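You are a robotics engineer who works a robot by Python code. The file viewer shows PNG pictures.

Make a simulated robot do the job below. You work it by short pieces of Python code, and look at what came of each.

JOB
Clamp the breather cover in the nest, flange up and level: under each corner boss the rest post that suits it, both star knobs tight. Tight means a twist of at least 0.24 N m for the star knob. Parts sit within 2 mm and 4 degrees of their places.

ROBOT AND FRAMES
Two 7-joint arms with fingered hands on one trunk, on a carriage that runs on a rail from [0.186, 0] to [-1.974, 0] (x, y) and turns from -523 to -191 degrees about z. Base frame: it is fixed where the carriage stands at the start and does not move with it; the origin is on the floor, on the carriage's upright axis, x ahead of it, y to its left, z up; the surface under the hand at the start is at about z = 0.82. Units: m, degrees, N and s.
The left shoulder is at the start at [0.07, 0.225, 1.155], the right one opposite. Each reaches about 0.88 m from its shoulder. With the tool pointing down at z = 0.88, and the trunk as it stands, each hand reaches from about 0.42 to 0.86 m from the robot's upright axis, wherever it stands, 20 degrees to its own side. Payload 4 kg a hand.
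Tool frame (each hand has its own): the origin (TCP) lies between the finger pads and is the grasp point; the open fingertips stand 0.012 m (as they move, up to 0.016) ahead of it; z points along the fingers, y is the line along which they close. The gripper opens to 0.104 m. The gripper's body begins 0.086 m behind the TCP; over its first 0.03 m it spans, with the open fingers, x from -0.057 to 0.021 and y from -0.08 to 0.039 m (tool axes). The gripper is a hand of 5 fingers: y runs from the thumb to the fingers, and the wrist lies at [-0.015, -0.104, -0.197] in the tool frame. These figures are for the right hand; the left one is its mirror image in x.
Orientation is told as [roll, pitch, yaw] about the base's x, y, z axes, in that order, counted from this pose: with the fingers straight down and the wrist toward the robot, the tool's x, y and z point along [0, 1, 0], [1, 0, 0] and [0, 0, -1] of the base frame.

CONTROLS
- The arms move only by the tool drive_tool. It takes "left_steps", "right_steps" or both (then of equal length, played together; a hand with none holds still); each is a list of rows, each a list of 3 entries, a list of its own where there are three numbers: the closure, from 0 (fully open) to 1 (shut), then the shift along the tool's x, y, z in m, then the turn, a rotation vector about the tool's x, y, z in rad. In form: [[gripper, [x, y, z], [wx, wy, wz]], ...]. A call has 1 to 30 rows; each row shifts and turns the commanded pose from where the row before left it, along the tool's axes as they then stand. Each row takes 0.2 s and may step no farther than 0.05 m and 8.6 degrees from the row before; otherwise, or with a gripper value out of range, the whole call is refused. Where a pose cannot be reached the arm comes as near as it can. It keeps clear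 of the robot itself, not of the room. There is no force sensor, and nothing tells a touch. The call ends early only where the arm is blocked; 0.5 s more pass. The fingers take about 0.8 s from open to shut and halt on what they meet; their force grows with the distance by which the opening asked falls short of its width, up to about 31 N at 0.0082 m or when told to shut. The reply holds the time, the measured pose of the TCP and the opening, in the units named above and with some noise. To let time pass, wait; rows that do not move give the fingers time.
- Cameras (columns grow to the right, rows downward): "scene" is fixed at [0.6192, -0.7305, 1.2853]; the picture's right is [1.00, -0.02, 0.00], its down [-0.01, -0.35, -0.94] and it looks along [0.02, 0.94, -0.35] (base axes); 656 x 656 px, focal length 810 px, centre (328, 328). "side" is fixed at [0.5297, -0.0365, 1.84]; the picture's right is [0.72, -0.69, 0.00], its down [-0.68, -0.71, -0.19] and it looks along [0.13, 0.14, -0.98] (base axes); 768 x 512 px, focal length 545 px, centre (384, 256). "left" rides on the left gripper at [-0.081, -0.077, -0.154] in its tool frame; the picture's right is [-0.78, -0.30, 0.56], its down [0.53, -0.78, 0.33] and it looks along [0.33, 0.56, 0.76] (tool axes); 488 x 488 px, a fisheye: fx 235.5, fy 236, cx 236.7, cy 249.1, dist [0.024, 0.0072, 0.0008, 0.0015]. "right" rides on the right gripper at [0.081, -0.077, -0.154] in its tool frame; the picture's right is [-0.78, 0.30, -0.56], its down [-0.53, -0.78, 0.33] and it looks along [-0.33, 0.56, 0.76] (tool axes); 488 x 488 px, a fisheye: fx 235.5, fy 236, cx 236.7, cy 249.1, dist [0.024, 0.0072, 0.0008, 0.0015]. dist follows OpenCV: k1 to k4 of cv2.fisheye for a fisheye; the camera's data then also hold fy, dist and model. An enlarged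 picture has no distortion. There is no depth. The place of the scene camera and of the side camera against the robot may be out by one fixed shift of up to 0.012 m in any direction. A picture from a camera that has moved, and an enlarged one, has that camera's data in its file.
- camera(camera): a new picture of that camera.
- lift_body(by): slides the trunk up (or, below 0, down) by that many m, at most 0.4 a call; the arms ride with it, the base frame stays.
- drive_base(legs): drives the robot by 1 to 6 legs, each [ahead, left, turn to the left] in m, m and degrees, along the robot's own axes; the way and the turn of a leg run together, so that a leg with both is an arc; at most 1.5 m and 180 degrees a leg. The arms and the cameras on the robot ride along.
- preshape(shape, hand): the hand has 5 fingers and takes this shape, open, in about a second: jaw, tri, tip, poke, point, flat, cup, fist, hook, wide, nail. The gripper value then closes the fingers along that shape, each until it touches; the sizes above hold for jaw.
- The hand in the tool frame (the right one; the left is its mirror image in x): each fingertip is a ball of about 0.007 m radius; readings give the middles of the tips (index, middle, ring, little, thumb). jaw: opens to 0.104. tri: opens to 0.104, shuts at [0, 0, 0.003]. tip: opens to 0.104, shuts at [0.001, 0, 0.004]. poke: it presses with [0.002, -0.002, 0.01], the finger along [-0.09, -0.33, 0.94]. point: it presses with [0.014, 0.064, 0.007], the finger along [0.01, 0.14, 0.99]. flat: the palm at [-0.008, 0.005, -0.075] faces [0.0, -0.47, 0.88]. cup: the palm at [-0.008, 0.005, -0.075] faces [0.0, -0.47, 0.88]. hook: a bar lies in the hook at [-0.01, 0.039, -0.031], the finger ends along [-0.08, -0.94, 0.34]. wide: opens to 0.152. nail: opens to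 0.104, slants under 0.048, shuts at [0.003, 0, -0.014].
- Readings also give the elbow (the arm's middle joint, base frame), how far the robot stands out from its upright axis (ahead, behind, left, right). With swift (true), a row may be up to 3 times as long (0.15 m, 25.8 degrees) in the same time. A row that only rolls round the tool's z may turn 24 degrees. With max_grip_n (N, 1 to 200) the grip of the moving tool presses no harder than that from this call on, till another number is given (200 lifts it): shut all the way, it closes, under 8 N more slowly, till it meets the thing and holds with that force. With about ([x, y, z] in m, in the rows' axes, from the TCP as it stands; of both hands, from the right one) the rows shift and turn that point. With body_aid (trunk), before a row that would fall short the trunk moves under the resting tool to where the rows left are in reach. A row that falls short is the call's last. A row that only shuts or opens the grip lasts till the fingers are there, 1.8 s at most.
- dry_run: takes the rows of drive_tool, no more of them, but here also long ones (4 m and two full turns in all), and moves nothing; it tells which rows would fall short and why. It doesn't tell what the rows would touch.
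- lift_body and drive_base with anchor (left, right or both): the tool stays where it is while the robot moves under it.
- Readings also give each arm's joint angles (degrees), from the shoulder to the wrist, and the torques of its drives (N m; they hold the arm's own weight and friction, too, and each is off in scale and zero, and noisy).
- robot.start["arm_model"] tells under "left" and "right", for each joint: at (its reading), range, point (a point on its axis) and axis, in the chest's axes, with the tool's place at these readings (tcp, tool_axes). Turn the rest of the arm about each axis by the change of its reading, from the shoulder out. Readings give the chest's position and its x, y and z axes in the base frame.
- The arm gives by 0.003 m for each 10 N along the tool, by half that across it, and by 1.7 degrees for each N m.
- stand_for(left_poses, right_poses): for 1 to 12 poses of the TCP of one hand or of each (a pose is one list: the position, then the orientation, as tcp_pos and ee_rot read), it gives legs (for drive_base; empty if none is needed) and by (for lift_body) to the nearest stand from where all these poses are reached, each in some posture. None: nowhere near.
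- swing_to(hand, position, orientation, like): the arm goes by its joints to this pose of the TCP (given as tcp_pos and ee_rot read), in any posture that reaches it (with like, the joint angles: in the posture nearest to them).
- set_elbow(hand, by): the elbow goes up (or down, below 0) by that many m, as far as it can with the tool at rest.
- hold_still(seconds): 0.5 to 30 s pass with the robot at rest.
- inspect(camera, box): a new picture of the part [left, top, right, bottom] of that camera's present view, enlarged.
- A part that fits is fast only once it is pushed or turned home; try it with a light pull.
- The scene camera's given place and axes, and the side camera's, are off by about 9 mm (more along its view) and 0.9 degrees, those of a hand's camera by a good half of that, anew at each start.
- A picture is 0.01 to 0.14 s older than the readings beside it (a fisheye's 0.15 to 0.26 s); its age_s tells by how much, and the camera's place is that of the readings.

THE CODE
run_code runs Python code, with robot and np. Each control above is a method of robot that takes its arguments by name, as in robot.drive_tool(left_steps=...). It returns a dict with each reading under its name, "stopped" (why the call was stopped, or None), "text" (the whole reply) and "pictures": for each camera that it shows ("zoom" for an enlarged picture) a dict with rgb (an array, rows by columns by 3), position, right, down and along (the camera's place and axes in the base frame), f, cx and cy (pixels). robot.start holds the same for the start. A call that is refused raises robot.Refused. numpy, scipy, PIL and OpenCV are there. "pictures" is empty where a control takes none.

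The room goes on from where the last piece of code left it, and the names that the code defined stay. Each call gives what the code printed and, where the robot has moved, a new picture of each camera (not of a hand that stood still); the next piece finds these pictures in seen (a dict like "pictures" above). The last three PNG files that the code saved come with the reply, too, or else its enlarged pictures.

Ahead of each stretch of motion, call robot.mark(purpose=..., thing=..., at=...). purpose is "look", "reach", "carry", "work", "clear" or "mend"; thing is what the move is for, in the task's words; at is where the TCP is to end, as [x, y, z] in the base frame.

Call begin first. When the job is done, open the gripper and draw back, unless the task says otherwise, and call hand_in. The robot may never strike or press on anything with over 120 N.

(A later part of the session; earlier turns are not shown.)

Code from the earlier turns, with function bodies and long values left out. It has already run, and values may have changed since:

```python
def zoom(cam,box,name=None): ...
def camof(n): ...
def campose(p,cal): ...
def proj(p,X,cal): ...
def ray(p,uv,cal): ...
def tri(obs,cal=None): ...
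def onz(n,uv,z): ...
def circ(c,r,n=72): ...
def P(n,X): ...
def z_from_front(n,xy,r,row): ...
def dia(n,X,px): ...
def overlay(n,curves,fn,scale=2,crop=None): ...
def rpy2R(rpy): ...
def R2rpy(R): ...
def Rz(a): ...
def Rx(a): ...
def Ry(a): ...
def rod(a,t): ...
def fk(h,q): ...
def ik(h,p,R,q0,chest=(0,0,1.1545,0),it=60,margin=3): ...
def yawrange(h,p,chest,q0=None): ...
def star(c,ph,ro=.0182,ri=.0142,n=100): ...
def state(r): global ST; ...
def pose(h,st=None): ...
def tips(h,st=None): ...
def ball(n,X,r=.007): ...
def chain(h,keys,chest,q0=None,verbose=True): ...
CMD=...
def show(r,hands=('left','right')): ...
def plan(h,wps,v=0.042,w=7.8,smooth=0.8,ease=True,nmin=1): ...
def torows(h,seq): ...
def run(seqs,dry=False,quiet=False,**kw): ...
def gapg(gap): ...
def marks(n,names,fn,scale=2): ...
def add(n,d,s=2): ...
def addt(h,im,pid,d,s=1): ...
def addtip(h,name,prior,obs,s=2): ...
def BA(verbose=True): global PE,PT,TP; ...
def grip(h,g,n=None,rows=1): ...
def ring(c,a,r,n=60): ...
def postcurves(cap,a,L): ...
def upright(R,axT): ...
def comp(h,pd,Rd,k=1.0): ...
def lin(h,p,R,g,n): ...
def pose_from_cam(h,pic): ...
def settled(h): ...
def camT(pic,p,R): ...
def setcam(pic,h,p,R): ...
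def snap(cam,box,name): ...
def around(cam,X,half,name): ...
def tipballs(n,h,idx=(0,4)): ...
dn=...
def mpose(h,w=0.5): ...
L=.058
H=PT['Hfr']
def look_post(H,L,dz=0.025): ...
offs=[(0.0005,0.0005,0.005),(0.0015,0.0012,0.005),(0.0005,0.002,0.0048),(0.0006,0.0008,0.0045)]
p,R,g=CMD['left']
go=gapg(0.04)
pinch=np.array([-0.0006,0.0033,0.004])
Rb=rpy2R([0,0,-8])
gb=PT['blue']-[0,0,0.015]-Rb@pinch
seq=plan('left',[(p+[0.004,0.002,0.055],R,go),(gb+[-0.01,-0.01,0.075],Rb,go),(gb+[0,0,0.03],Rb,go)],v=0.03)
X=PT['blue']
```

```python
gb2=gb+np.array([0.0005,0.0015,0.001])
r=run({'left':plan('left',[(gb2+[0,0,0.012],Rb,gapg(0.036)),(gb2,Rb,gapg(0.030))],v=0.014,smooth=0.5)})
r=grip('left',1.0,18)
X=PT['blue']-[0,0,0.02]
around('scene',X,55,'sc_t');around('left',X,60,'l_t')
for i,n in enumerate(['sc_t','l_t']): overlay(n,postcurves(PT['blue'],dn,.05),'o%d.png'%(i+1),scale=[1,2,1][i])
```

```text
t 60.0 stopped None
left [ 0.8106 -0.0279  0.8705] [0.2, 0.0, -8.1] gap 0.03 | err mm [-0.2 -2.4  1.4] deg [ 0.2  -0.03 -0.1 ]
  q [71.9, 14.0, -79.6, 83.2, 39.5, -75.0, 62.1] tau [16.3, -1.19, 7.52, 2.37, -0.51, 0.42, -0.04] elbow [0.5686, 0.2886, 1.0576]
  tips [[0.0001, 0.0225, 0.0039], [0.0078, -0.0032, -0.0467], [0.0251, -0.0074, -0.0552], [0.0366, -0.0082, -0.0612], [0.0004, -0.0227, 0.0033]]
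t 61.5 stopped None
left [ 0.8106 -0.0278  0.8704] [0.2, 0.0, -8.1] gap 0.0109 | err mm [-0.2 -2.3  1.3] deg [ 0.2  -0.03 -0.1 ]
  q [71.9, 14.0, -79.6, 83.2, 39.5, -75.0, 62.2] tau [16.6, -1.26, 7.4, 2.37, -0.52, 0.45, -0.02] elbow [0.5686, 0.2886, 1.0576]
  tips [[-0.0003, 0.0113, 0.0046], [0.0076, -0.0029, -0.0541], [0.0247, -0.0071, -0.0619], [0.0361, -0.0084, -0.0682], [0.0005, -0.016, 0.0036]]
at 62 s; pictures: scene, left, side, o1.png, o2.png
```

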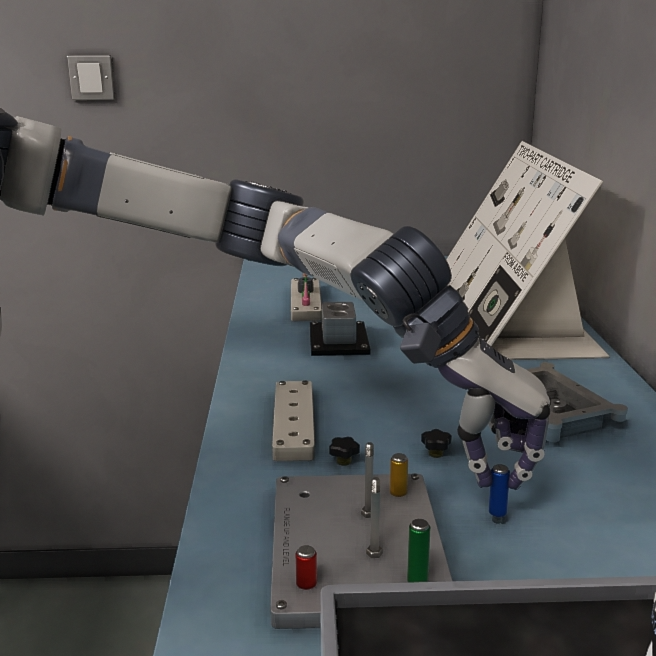

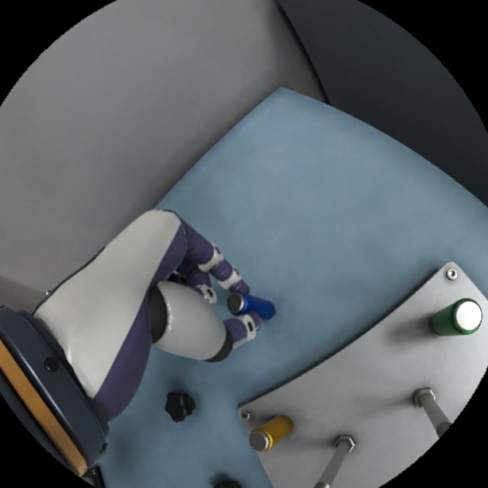

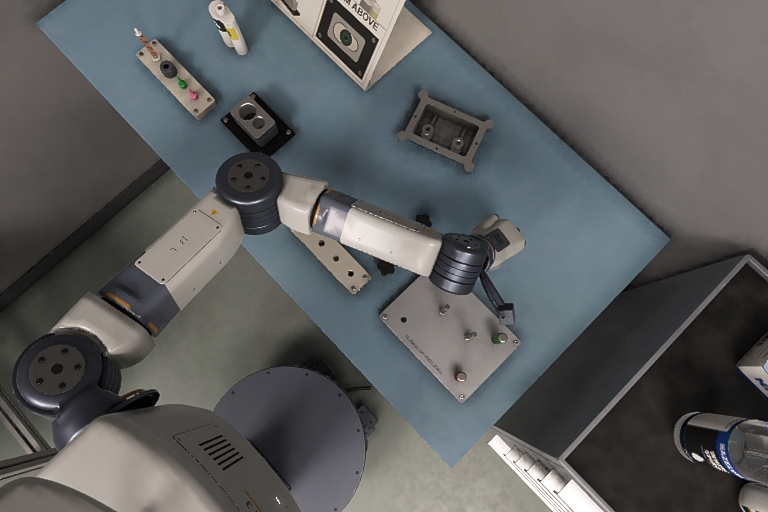

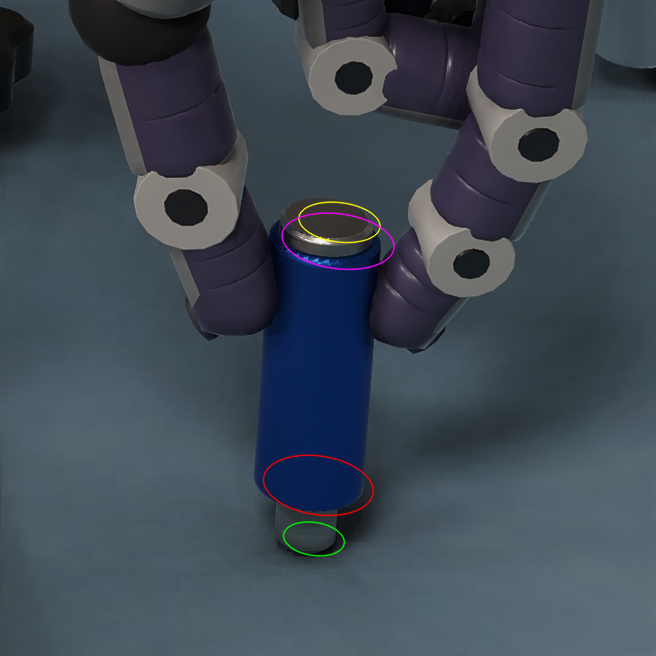

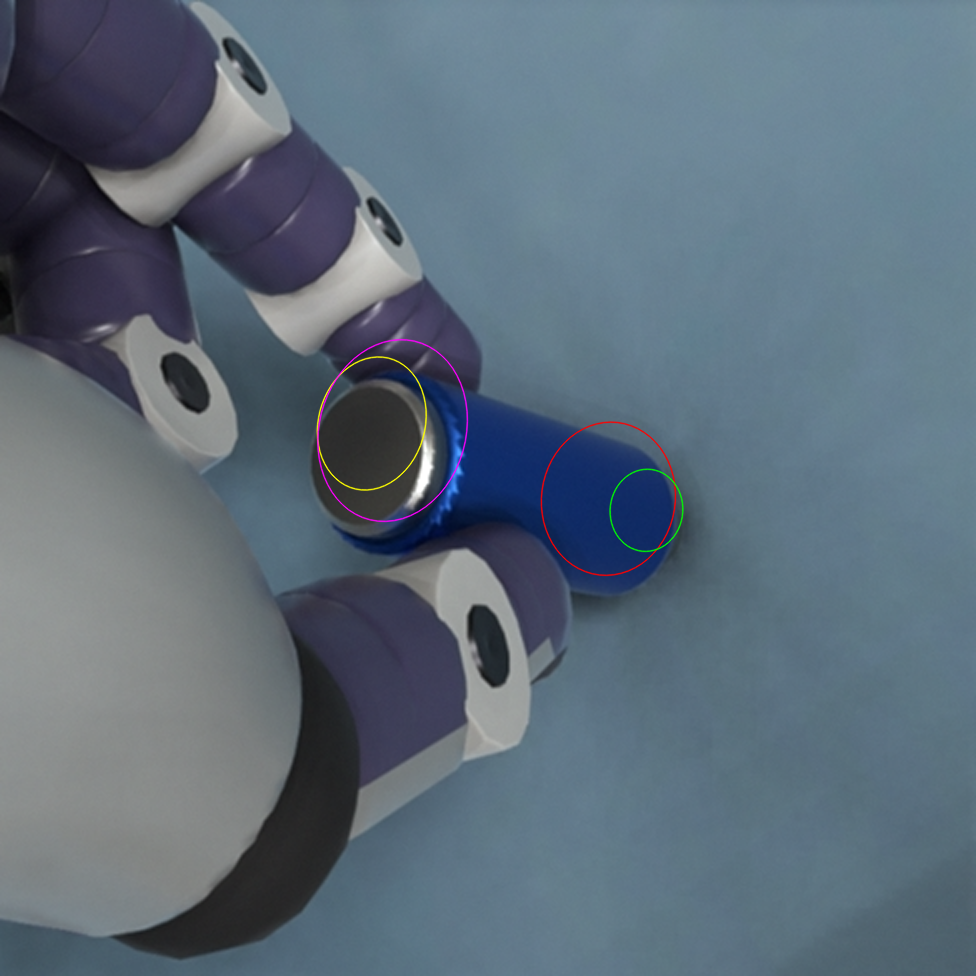

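```python
p,R=mpose('left'); L=.05
capW=PT['blue']+[-0.002,0.0008,0]; pegW=PT['blue']+[-0.0013,0.0008,-0.0605]
axW=(pegW-capW)/np.linalg.norm(pegW-capW); axT=R.T@axW; capT=R.T@(capW-p); tipT=capT+(L+.0105)*axT; print(capT,axT)
H=PT['Hnl']; Rd=upright(rpy2R([0,0,-8]),axT); tgt=H+[0,0,0.006]-Rd@tipT
robot.mark(purpose='carry',thing='blue rest post',at=[float(x) for x in tgt-[0,0,0.016]])
seq=plan('left',[(CMD['left'][0]+[0,0,0.05],Rb,1.0),(np.array([.76,.005,.968]),Rd,1.0),(np.array([.65,.015,.965]),Rd,1.0),(tgt+[0,0,0.035],Rd,1.0),(tgt,Rd,1.0)],v=0.038)
r=run({'left':seq})
def look_post(H,L,dz=0.025):
    p,R=mpose('left'); print('peg-hole mm',(p+R@tipT-H)*1000,R@axT)
    cur=postcurves(p+R@capT,R@axT,L)+[(circ(H,.0061),(0,255,255))]
    X=H+[0,0,dz]
    around('scene',X,55,'sc_t');around('left',X,50,'l_t')
    for i,n in enumerate(['sc_t','l_t']): overlay(n,cur,'o%d.png'%(i+1),scale=2,crop=[[190,60,470,560],None][i])
look_post(H,L,0.03)
```

```text
[-0.0005  0.0008 -0.0094] [-0.0019  0.0115  0.9999]
t 64.5 stopped None
left [0.6216 0.0062 0.8927] [0.1, 0.7, -8.1] gap 0.0108 | err mm [2.3 0.3 1.2] deg [-0.    0.04 -0.1 ]
  q [68.9, 25.3, -82.5, 125.4, 36.6, -97.2, 83.8] tau [12.38, 0.01, 6.83, 1.87, -0.63, 0.24, -0.07] elbow [0.543, 0.3512, 1.0429]
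  tips [[-0.0003, 0.0113, 0.0046], [0.0077, -0.0017, -0.0591], [0.0249, -0.0043, -0.0659], [0.0369, -0.0058, -0.0702], [0.0005, -0.016, 0.0036]]
peg-hole mm [1.1099 0.1682 6.5934] [-0.0008 -0.     -1.    ]
at 64 s; pictures: scene, left, side, o1.png, o2.png
```

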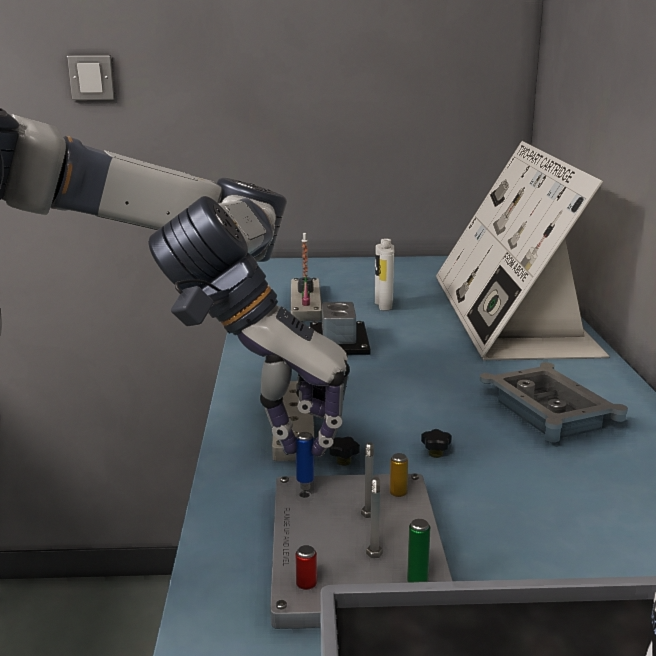

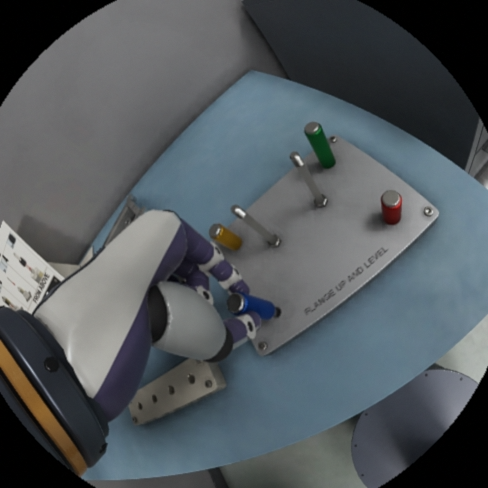

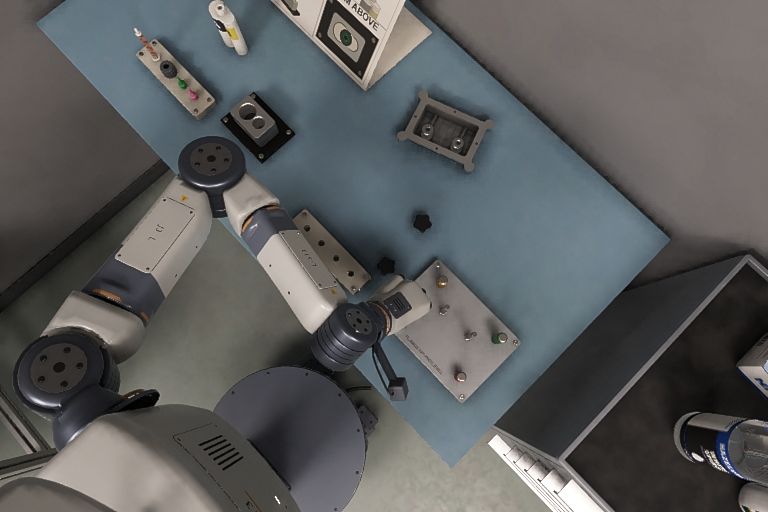

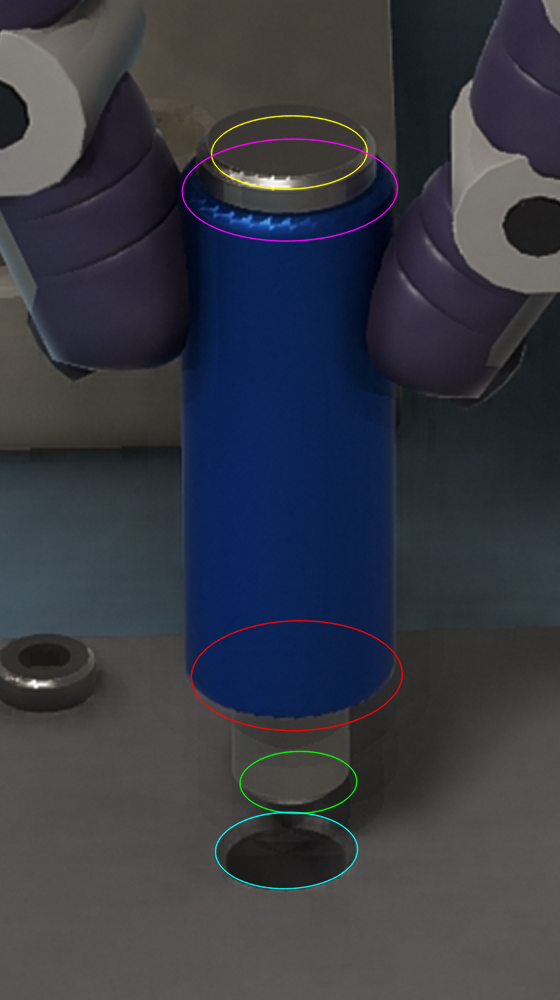

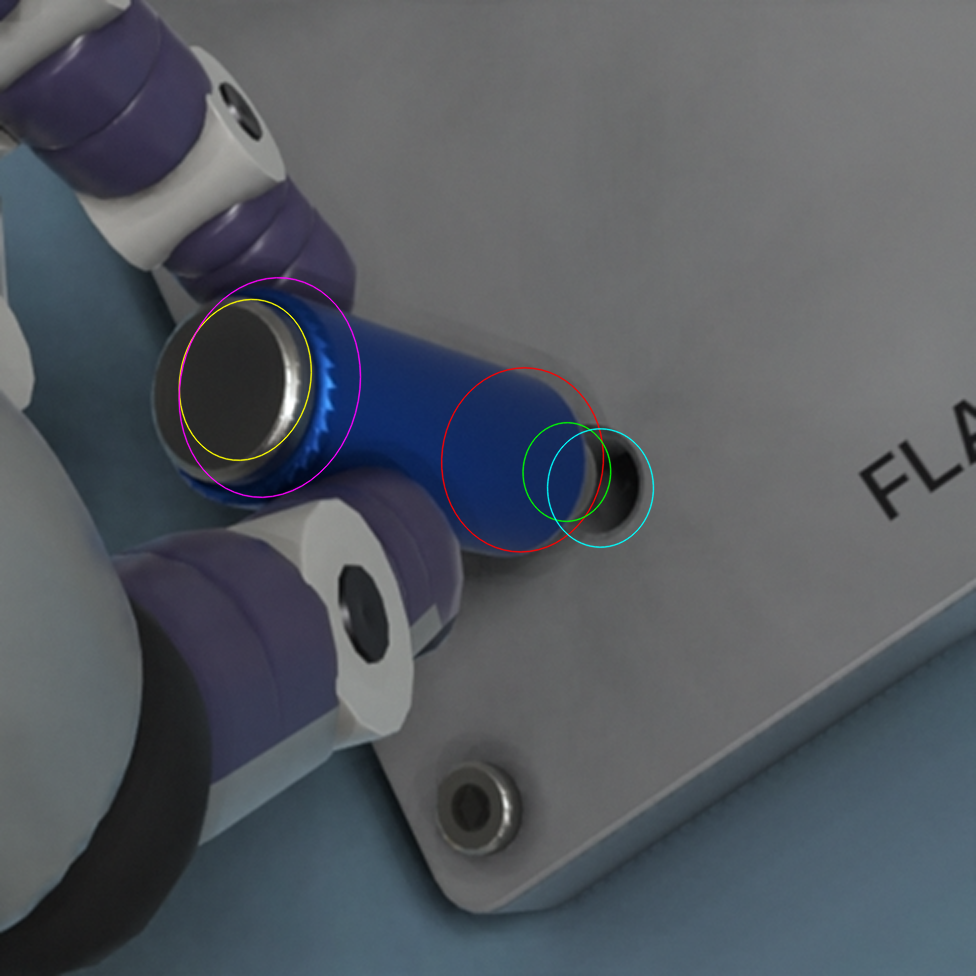

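```python
p,R,g=CMD['left']
r=run({'left':[(p+np.array(o),R,1.0) for o in [(-0.0003,-0.0015,-0.003),(-0.0003,-0.0015,-0.0058)]]})
look_post(H,L,0.03)
```

```text
t 65.2 stopped None
left [0.6199 0.0048 0.888 ] [0.0, 0.7, -8.1] gap 0.0108 | err mm [0.9 0.4 2.3] deg [-0.1   0.06 -0.1 ]
  q [68.4, 24.9, -82.9, 125.0, 35.9, -97.1, 84.0] tau [12.4, -0.21, 6.77, 1.95, -0.67, 0.24, -0.05] elbow [0.5456, 0.3486, 1.0427]
  tips [[-0.0003, 0.0113, 0.0046], [0.0077, -0.0017, -0.0591], [0.0249, -0.0043, -0.0659], [0.0369, -0.0058, -0.0702], [0.0005, -0.016, 0.0036]]
peg-hole mm [ 0.0973 -1.3702  1.3444] [-0.001  -0.0017 -1.    ]
at 65 s; pictures: scene, left, side, o1.png, o2.png
```

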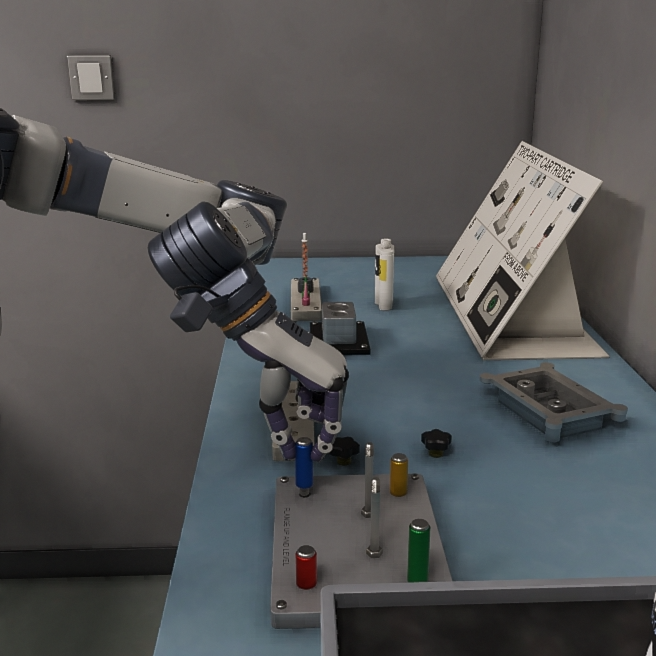

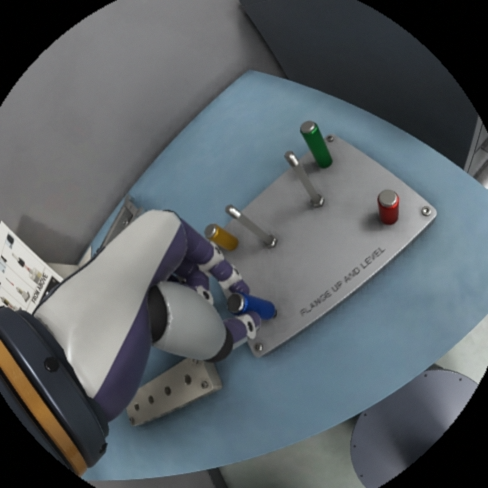

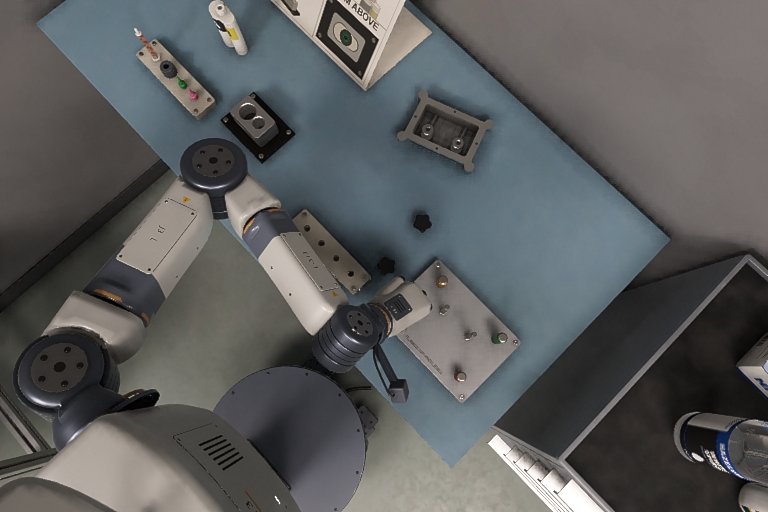

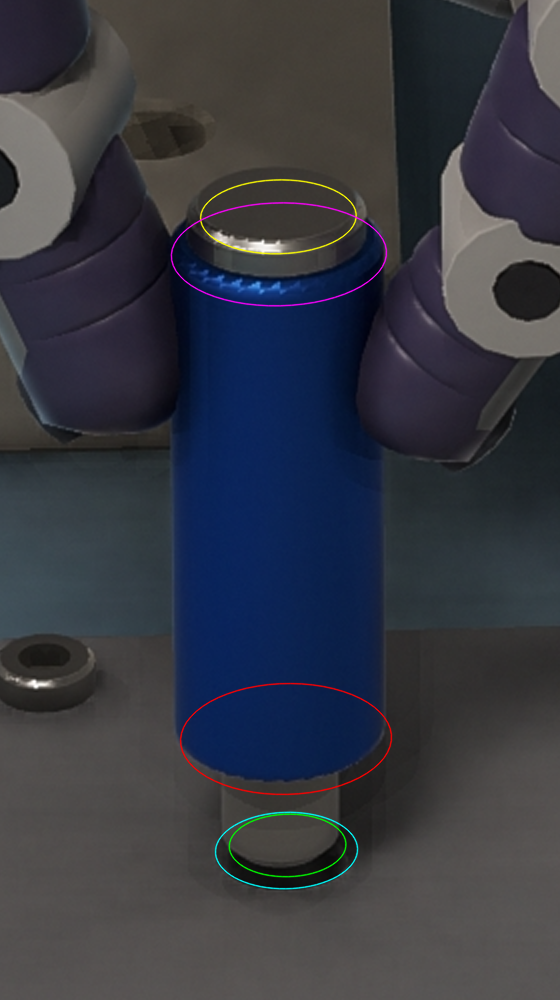

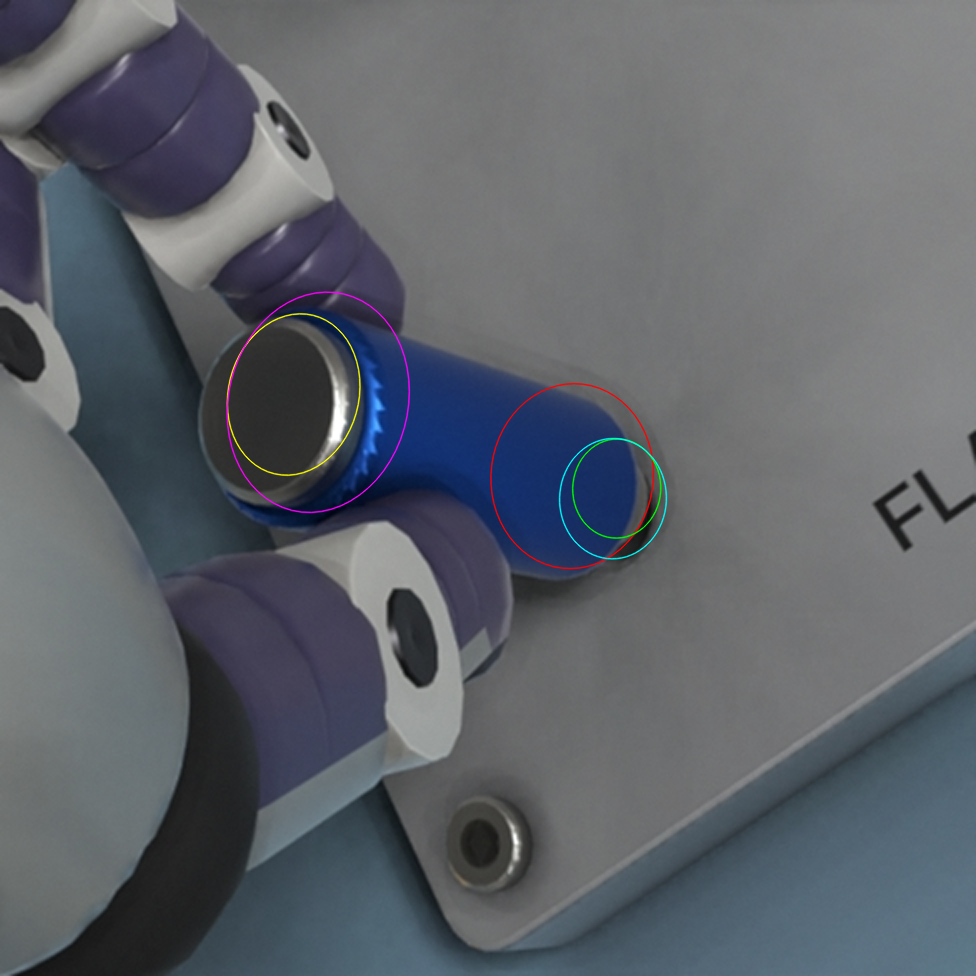

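```python
p,R,g=CMD['left']
r=run({'left':[(p+[0.0005,-0.0002,-dz],R,1.0) for dz in (0.002,0.0045,0.008,0.0115,0.0135)]})
around('scene',H+[0,0,0.03],55,'sc_t')
overlay('sc_t',postcurves(H+[0,0,L],dn,L),'o1.png',scale=2,crop=[190,100,470,520])
```

```text
t 66.6 stopped None
left [0.6209 0.0025 0.8829] [-0.1, 0.1, -8.1] gap 0.0114 | err mm [ 1.4 -1.7 10.7] deg [-0.28 -0.52 -0.1 ]
  q [67.6, 24.8, -83.4, 124.6, 34.4, -96.4, 84.1] tau [6.98, 0.87, 1.0, 1.13, 0.72, 0.06, -0.18] elbow [0.5422, 0.3494, 1.0356]
  tips [[-0.0003, 0.0113, 0.0046], [0.0077, -0.0017, -0.0591], [0.0249, -0.0043, -0.0659], [0.0369, -0.0058, -0.0702], [0.0005, -0.016, 0.0036]]
at 67 s; pictures: scene, left, side, o1.png
```

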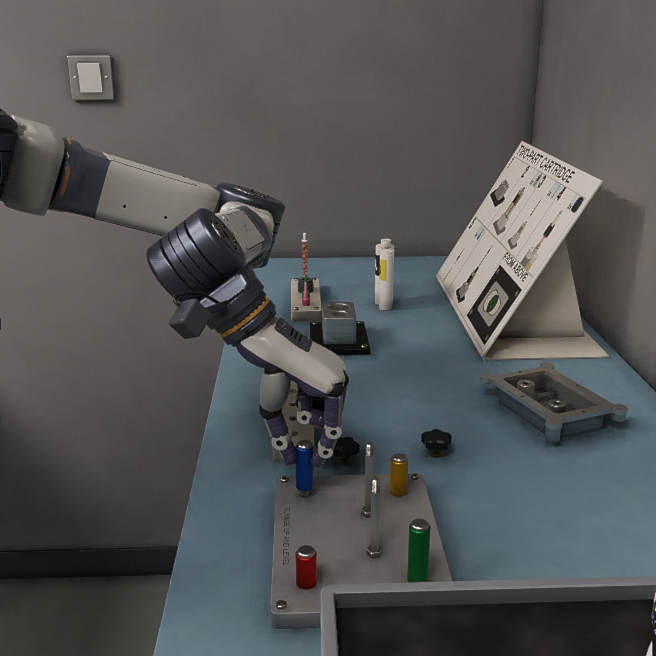

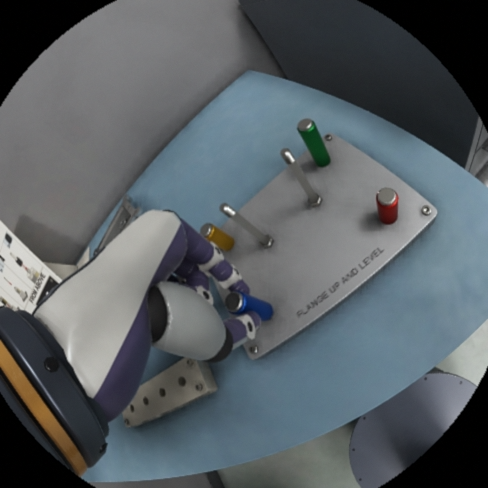

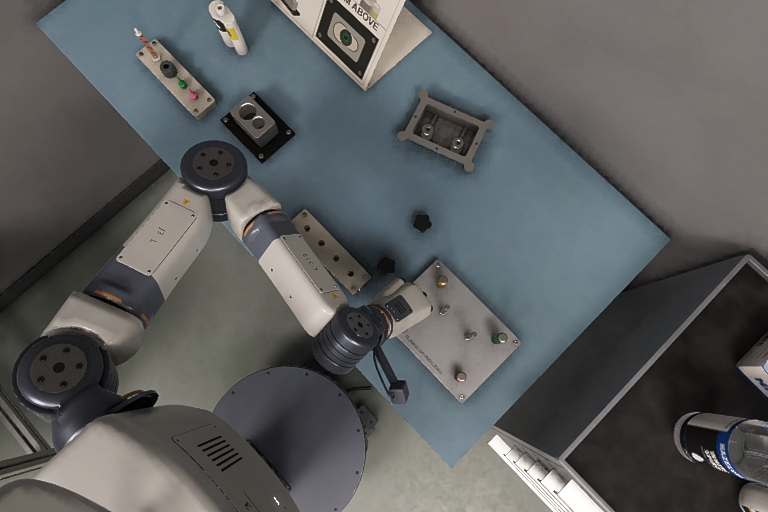

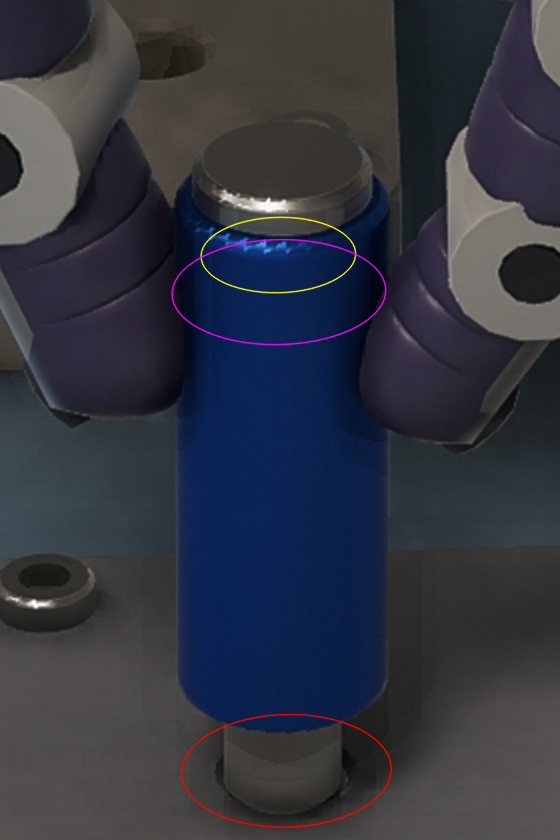

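```python
robot.mark(purpose='work',thing='blue rest post',at=[float(x) for x in CMD['left'][0]])
p,R,g=CMD['left']
offs=[(0.0002,0.0003,0.007),(0.0005,0.0012,0.0068),(0.0003,0.0018,0.0063),(0.0,0.0012,0.0055)]
r=run({'left':[(p+np.array(o),R,1.0) for o in offs]})
around('scene',H+[0,0,0.03],55,'sc_t')
overlay('sc_t',postcurves(H+[0,0,L],dn,L),'o1.png',scale=2,crop=[190,100,470,520])
```

```text
t 67.9 stopped None
left [0.6207 0.0027 0.8806] [0.0, 0.6, -8.2] gap 0.0095 | err mm [ 1.2 -2.7  2.9] deg [-0.11 -0.04 -0.2 ]
  q [67.4, 24.7, -83.5, 124.6, 34.6, -96.6, 84.0] tau [12.37, -0.97, 6.76, 1.96, -0.65, 0.01, 0.02] elbow [0.5437, 0.3499, 1.0366]
  tips [[-0.0016, 0.01, 0.0038], [0.0077, -0.0017, -0.0591], [0.0249, -0.0043, -0.0659], [0.0369, -0.0058, -0.0702], [-0.0036, -0.0126, 0.0019]]
at 68 s; pictures: scene, left, side, o1.png
```

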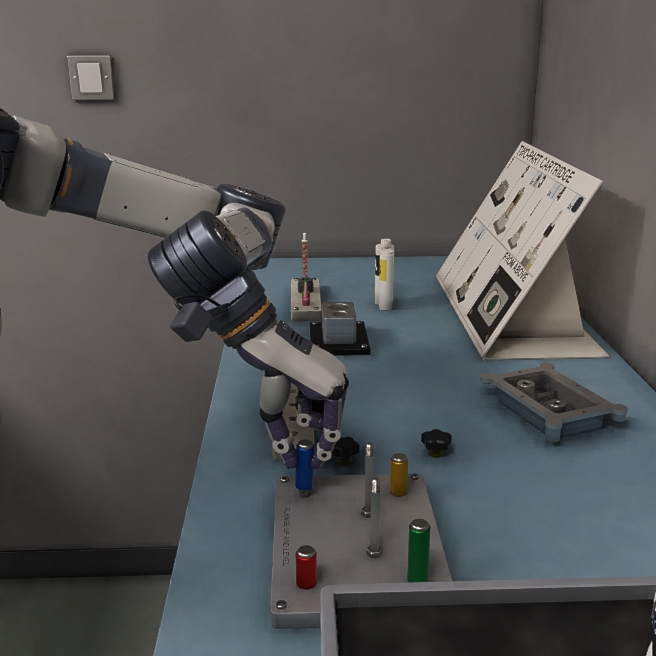

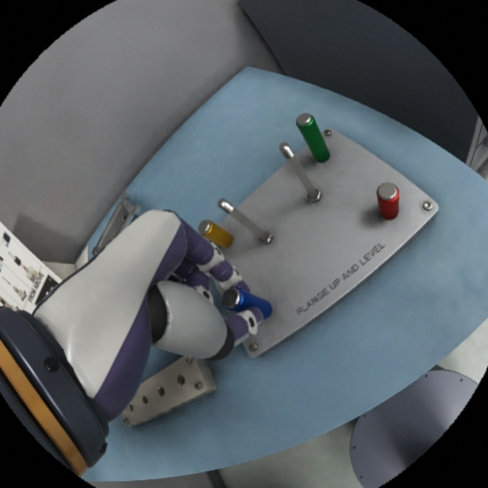

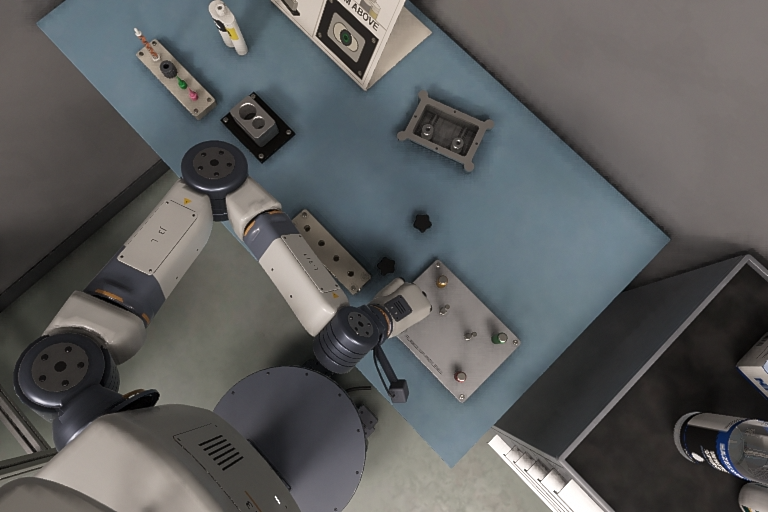

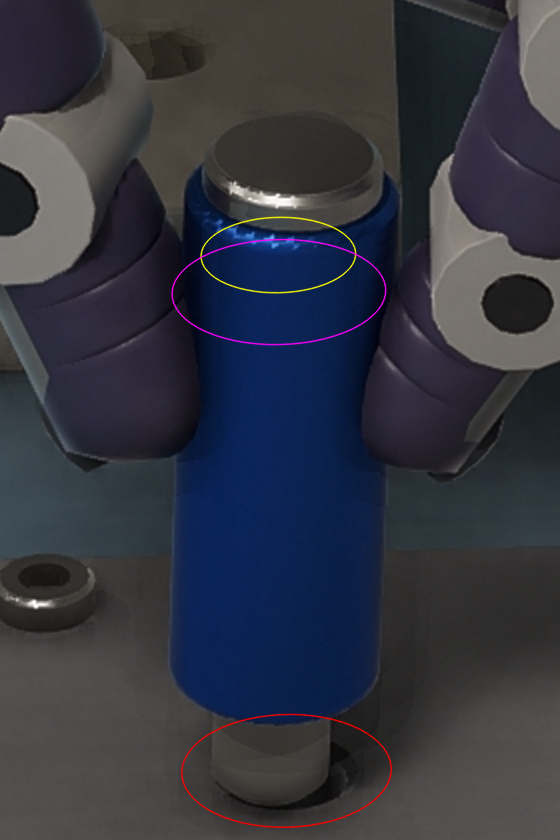

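```python
around('left',H+[0,0,0.03],50,'l_t'); around('side',H+[0,0,0.03],42,'side_t')
cur=postcurves(H+[0,0,L+.0098],dn,L)+[(circ(H,.0061),(0,255,255)),(circ(PT['Bnl'],.0045),(0,255,255))]
overlay('sc_t',cur,'o1.png',scale=3,crop=[190,130,470,520]); overlay('l_t',cur,'o2.png',scale=2)
print(P('l_t',PT['Bnl'])*2,P('l_t',H)*2)
```

```text
[499.8172 844.6373] [628.324  501.3068]
at 68 s; pictures: o1.png, o2.png
```

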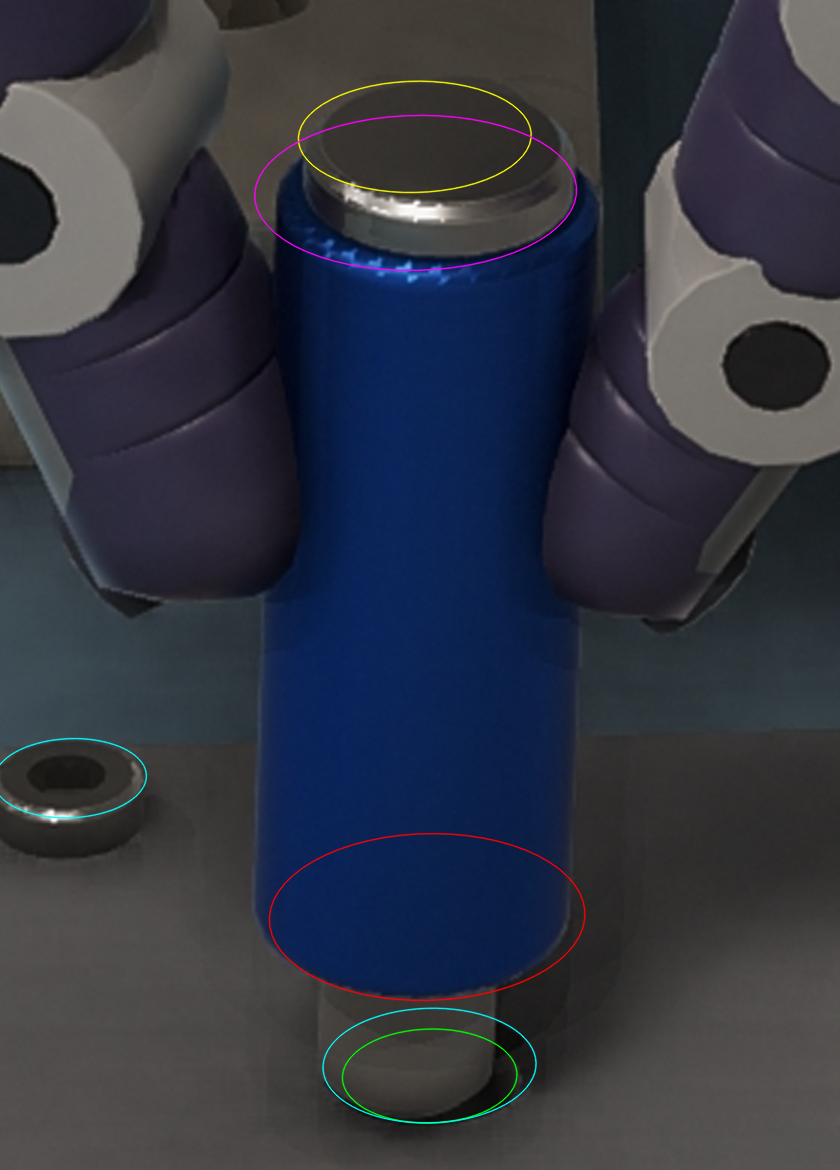

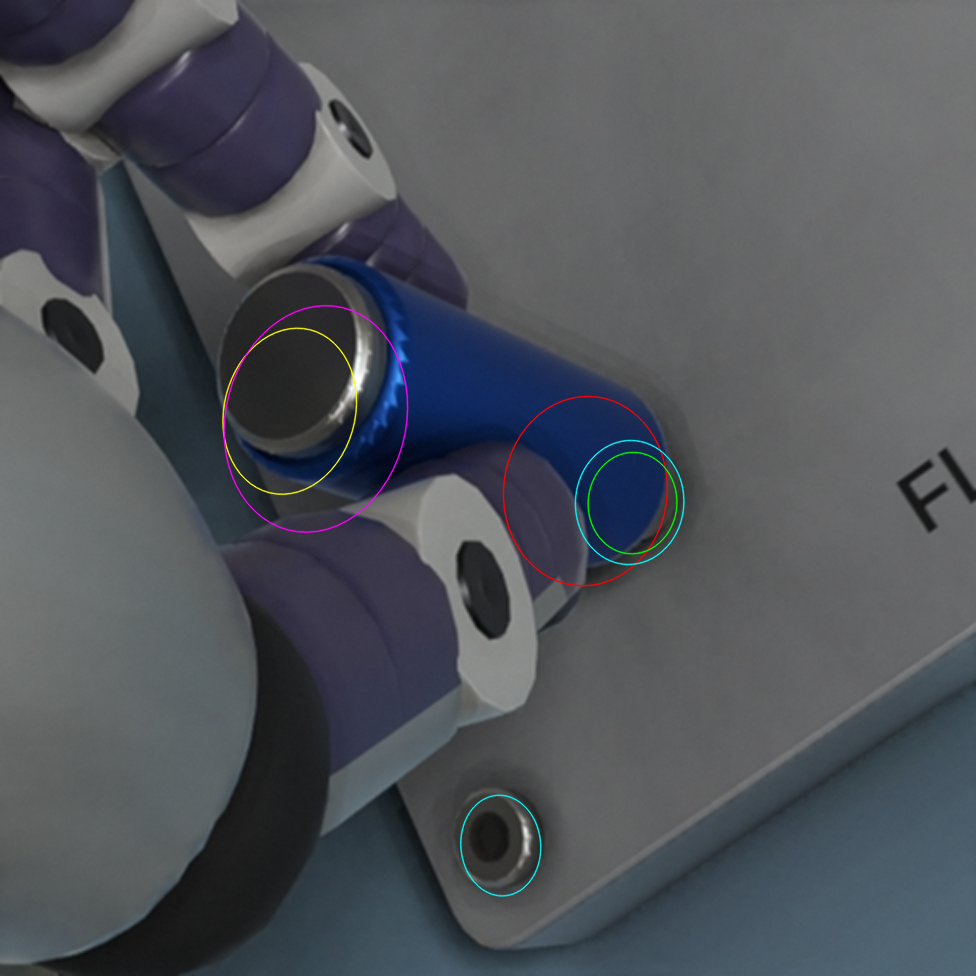

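```python
p,R=pose('left')
capW=H+np.array([0.0015,-0.0032,L+0.0112]); pegW=H+np.array([-0.00135,-0.0014,0.0007])
axW=(pegW-capW)/np.linalg.norm(pegW-capW); axT=R.T@axW; capT=R.T@(capW-p); tipT=capT+(L+.0105)*axT; print(capT,axT)
Rd=upright(R,axT); pd=H+[0,0,0.0015]-Rd@tipT
pc=pd+np.array([-0.001,0.0015,-0.002]); print(pc-CMD['left'][0],pd-p)
r=run({'left':[(CMD['left'][0]+[0,0,0.0015],CMD['left'][1],1.0)]+[(pc+[0,0,0.0005],Rd,1.0),(pc,Rd,1.0),(pc,Rd,1.0)]})
def look2(H,L,dz=0.03,ref='Bnl'):
    p,R=pose('left'); print('peg-hole mm',(p+R@tipT-H)*1000,R@axT)
    cur=postcurves(p+R@capT,R@axT,L)+[(circ(H,.0061),(0,255,255)),(circ(PT[ref],.0045),(0,255,255))]
    around('scene',H+[0,0,dz],55,'sc_t');around('left',H+[0,0,dz],50,'l_t')
    overlay('sc_t',cur,'o1.png',scale=3,crop=[190,110,470,520]); overlay('l_t',cur,'o2.png',scale=2)
look2(H,L)
```

```text
[-0.0005  0.0009 -0.015 ] [ 0.0227 -0.0403  0.9989]
[-0.0006  0.0016  0.0016] [-0.0008  0.0028  0.0008]
t 69.1 stopped None
left [0.6198 0.0058 0.8812] [-1.3, -2.1, -8.6] gap 0.0078 | err mm [ 0.9 -1.2  1.8] deg [ 0.03  0.21 -0.42]
  q [66.6, 26.4, -84.3, 127.0, 30.8, -95.2, 85.0] tau [12.06, 0.18, 6.6, 2.08, -0.69, 0.21, -0.03] elbow [0.5401, 0.3608, 1.036]
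  tips [[-0.0016, 0.01, 0.0038], [0.0077, -0.0017, -0.0591], [0.0249, -0.0043, -0.0659], [0.0369, -0.0058, -0.0702], [-0.0014, -0.0124, 0.0022]]
peg-hole mm [-0.2721  0.3694  1.3409] [-0.0036  0.0006 -1.    ]
at 69 s; pictures: scene, side, o1.png, o2.png
```

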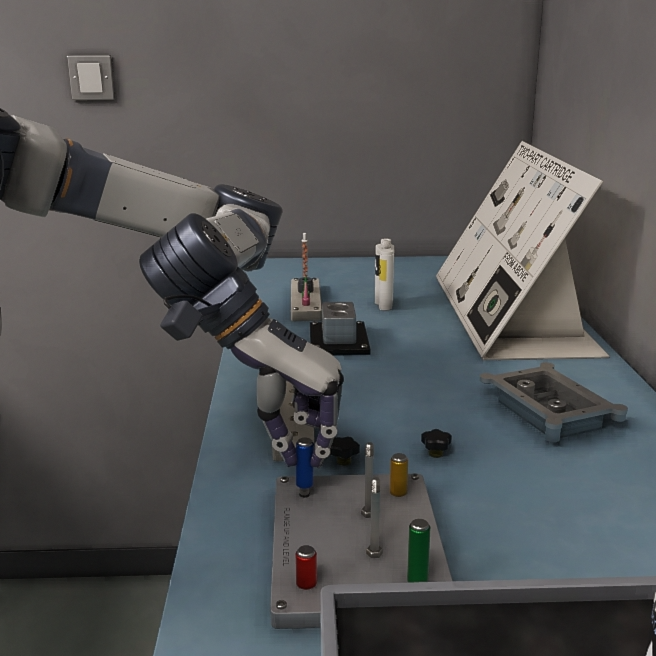

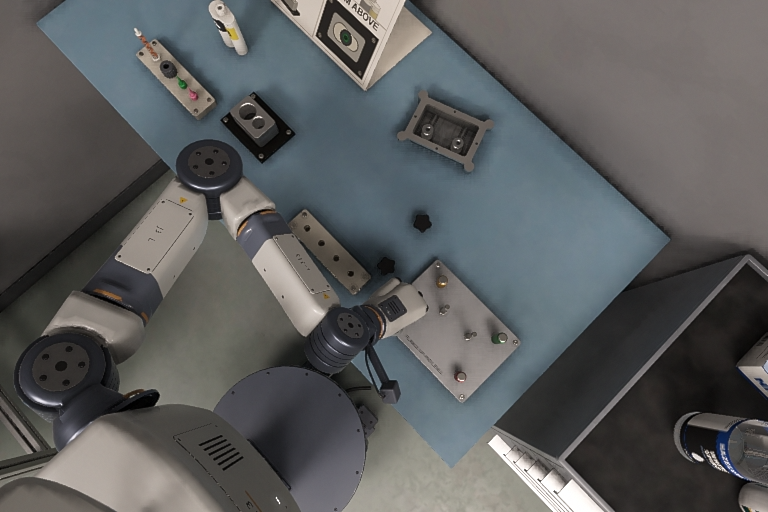

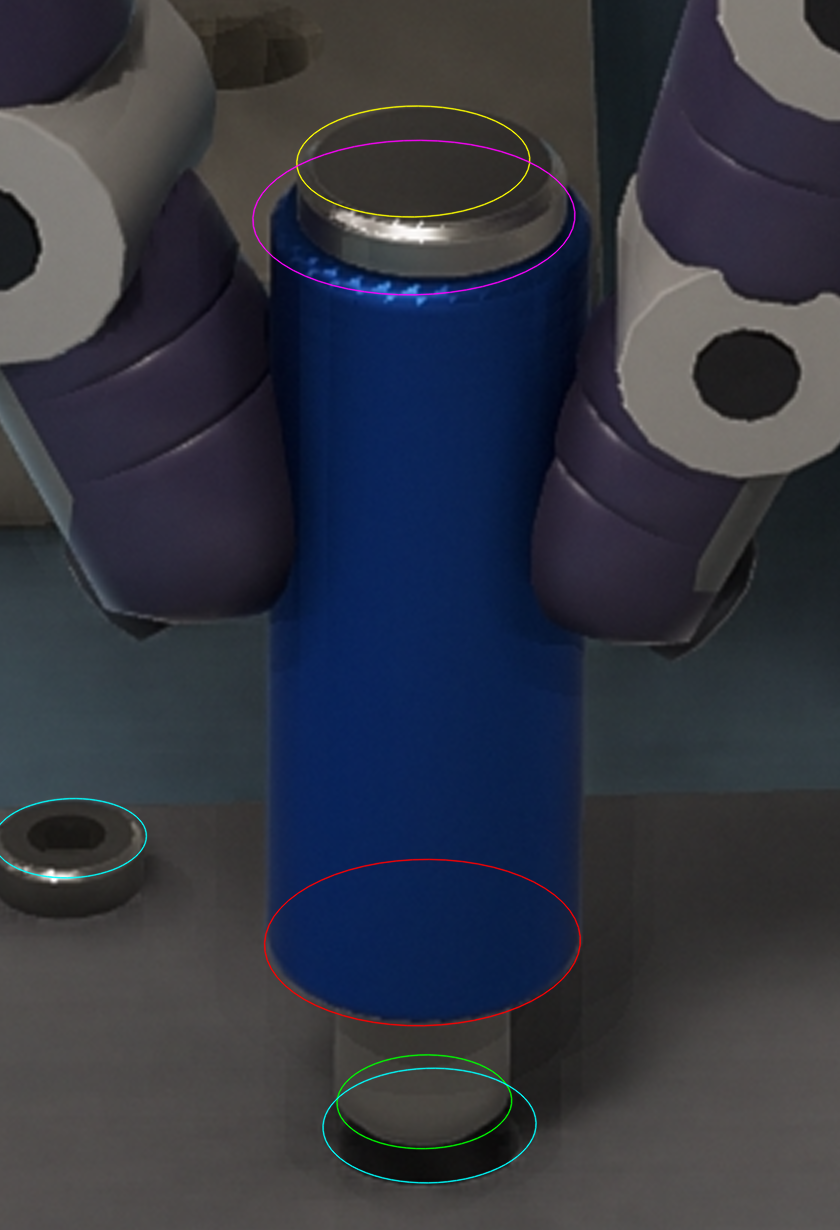

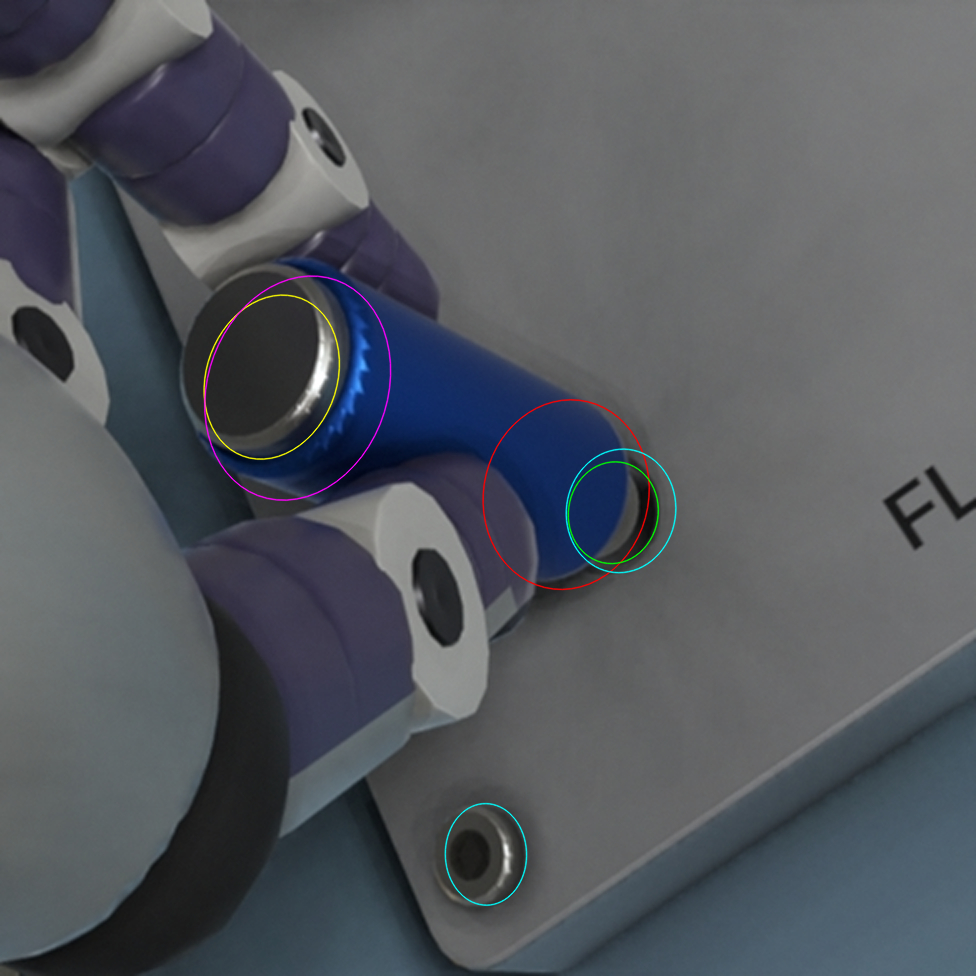

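```python
p,R,g=CMD['left']
r=run({'left':[(p+[0.0004,0,-dz],R,1.0) for dz in (0.0015,0.0035,0.0055)]})
look2(H,L)
```

```text
t 70.1 stopped None
left [0.6206 0.0064 0.8761] [-1.3, -2.1, -8.6] gap 0.0078 | err mm [ 1.3 -0.6  2.2] deg [ 0.03  0.21 -0.42]
  q [66.2, 26.6, -84.6, 126.5, 30.3, -94.5, 84.8] tau [12.25, -0.85, 6.88, 1.99, -0.78, 0.12, -0.05] elbow [0.5339, 0.3631, 1.033]
  tips [[-0.0016, 0.01, 0.0038], [0.0077, -0.0017, -0.0591], [0.0249, -0.0043, -0.0659], [0.0369, -0.0058, -0.0702], [-0.0014, -0.0124, 0.0022]]
peg-hole mm [ 0.5279  0.9694 -3.7591] [-0.0036  0.0006 -1.    ]
at 70 s; pictures: scene, left, side, o1.png, o2.png
```

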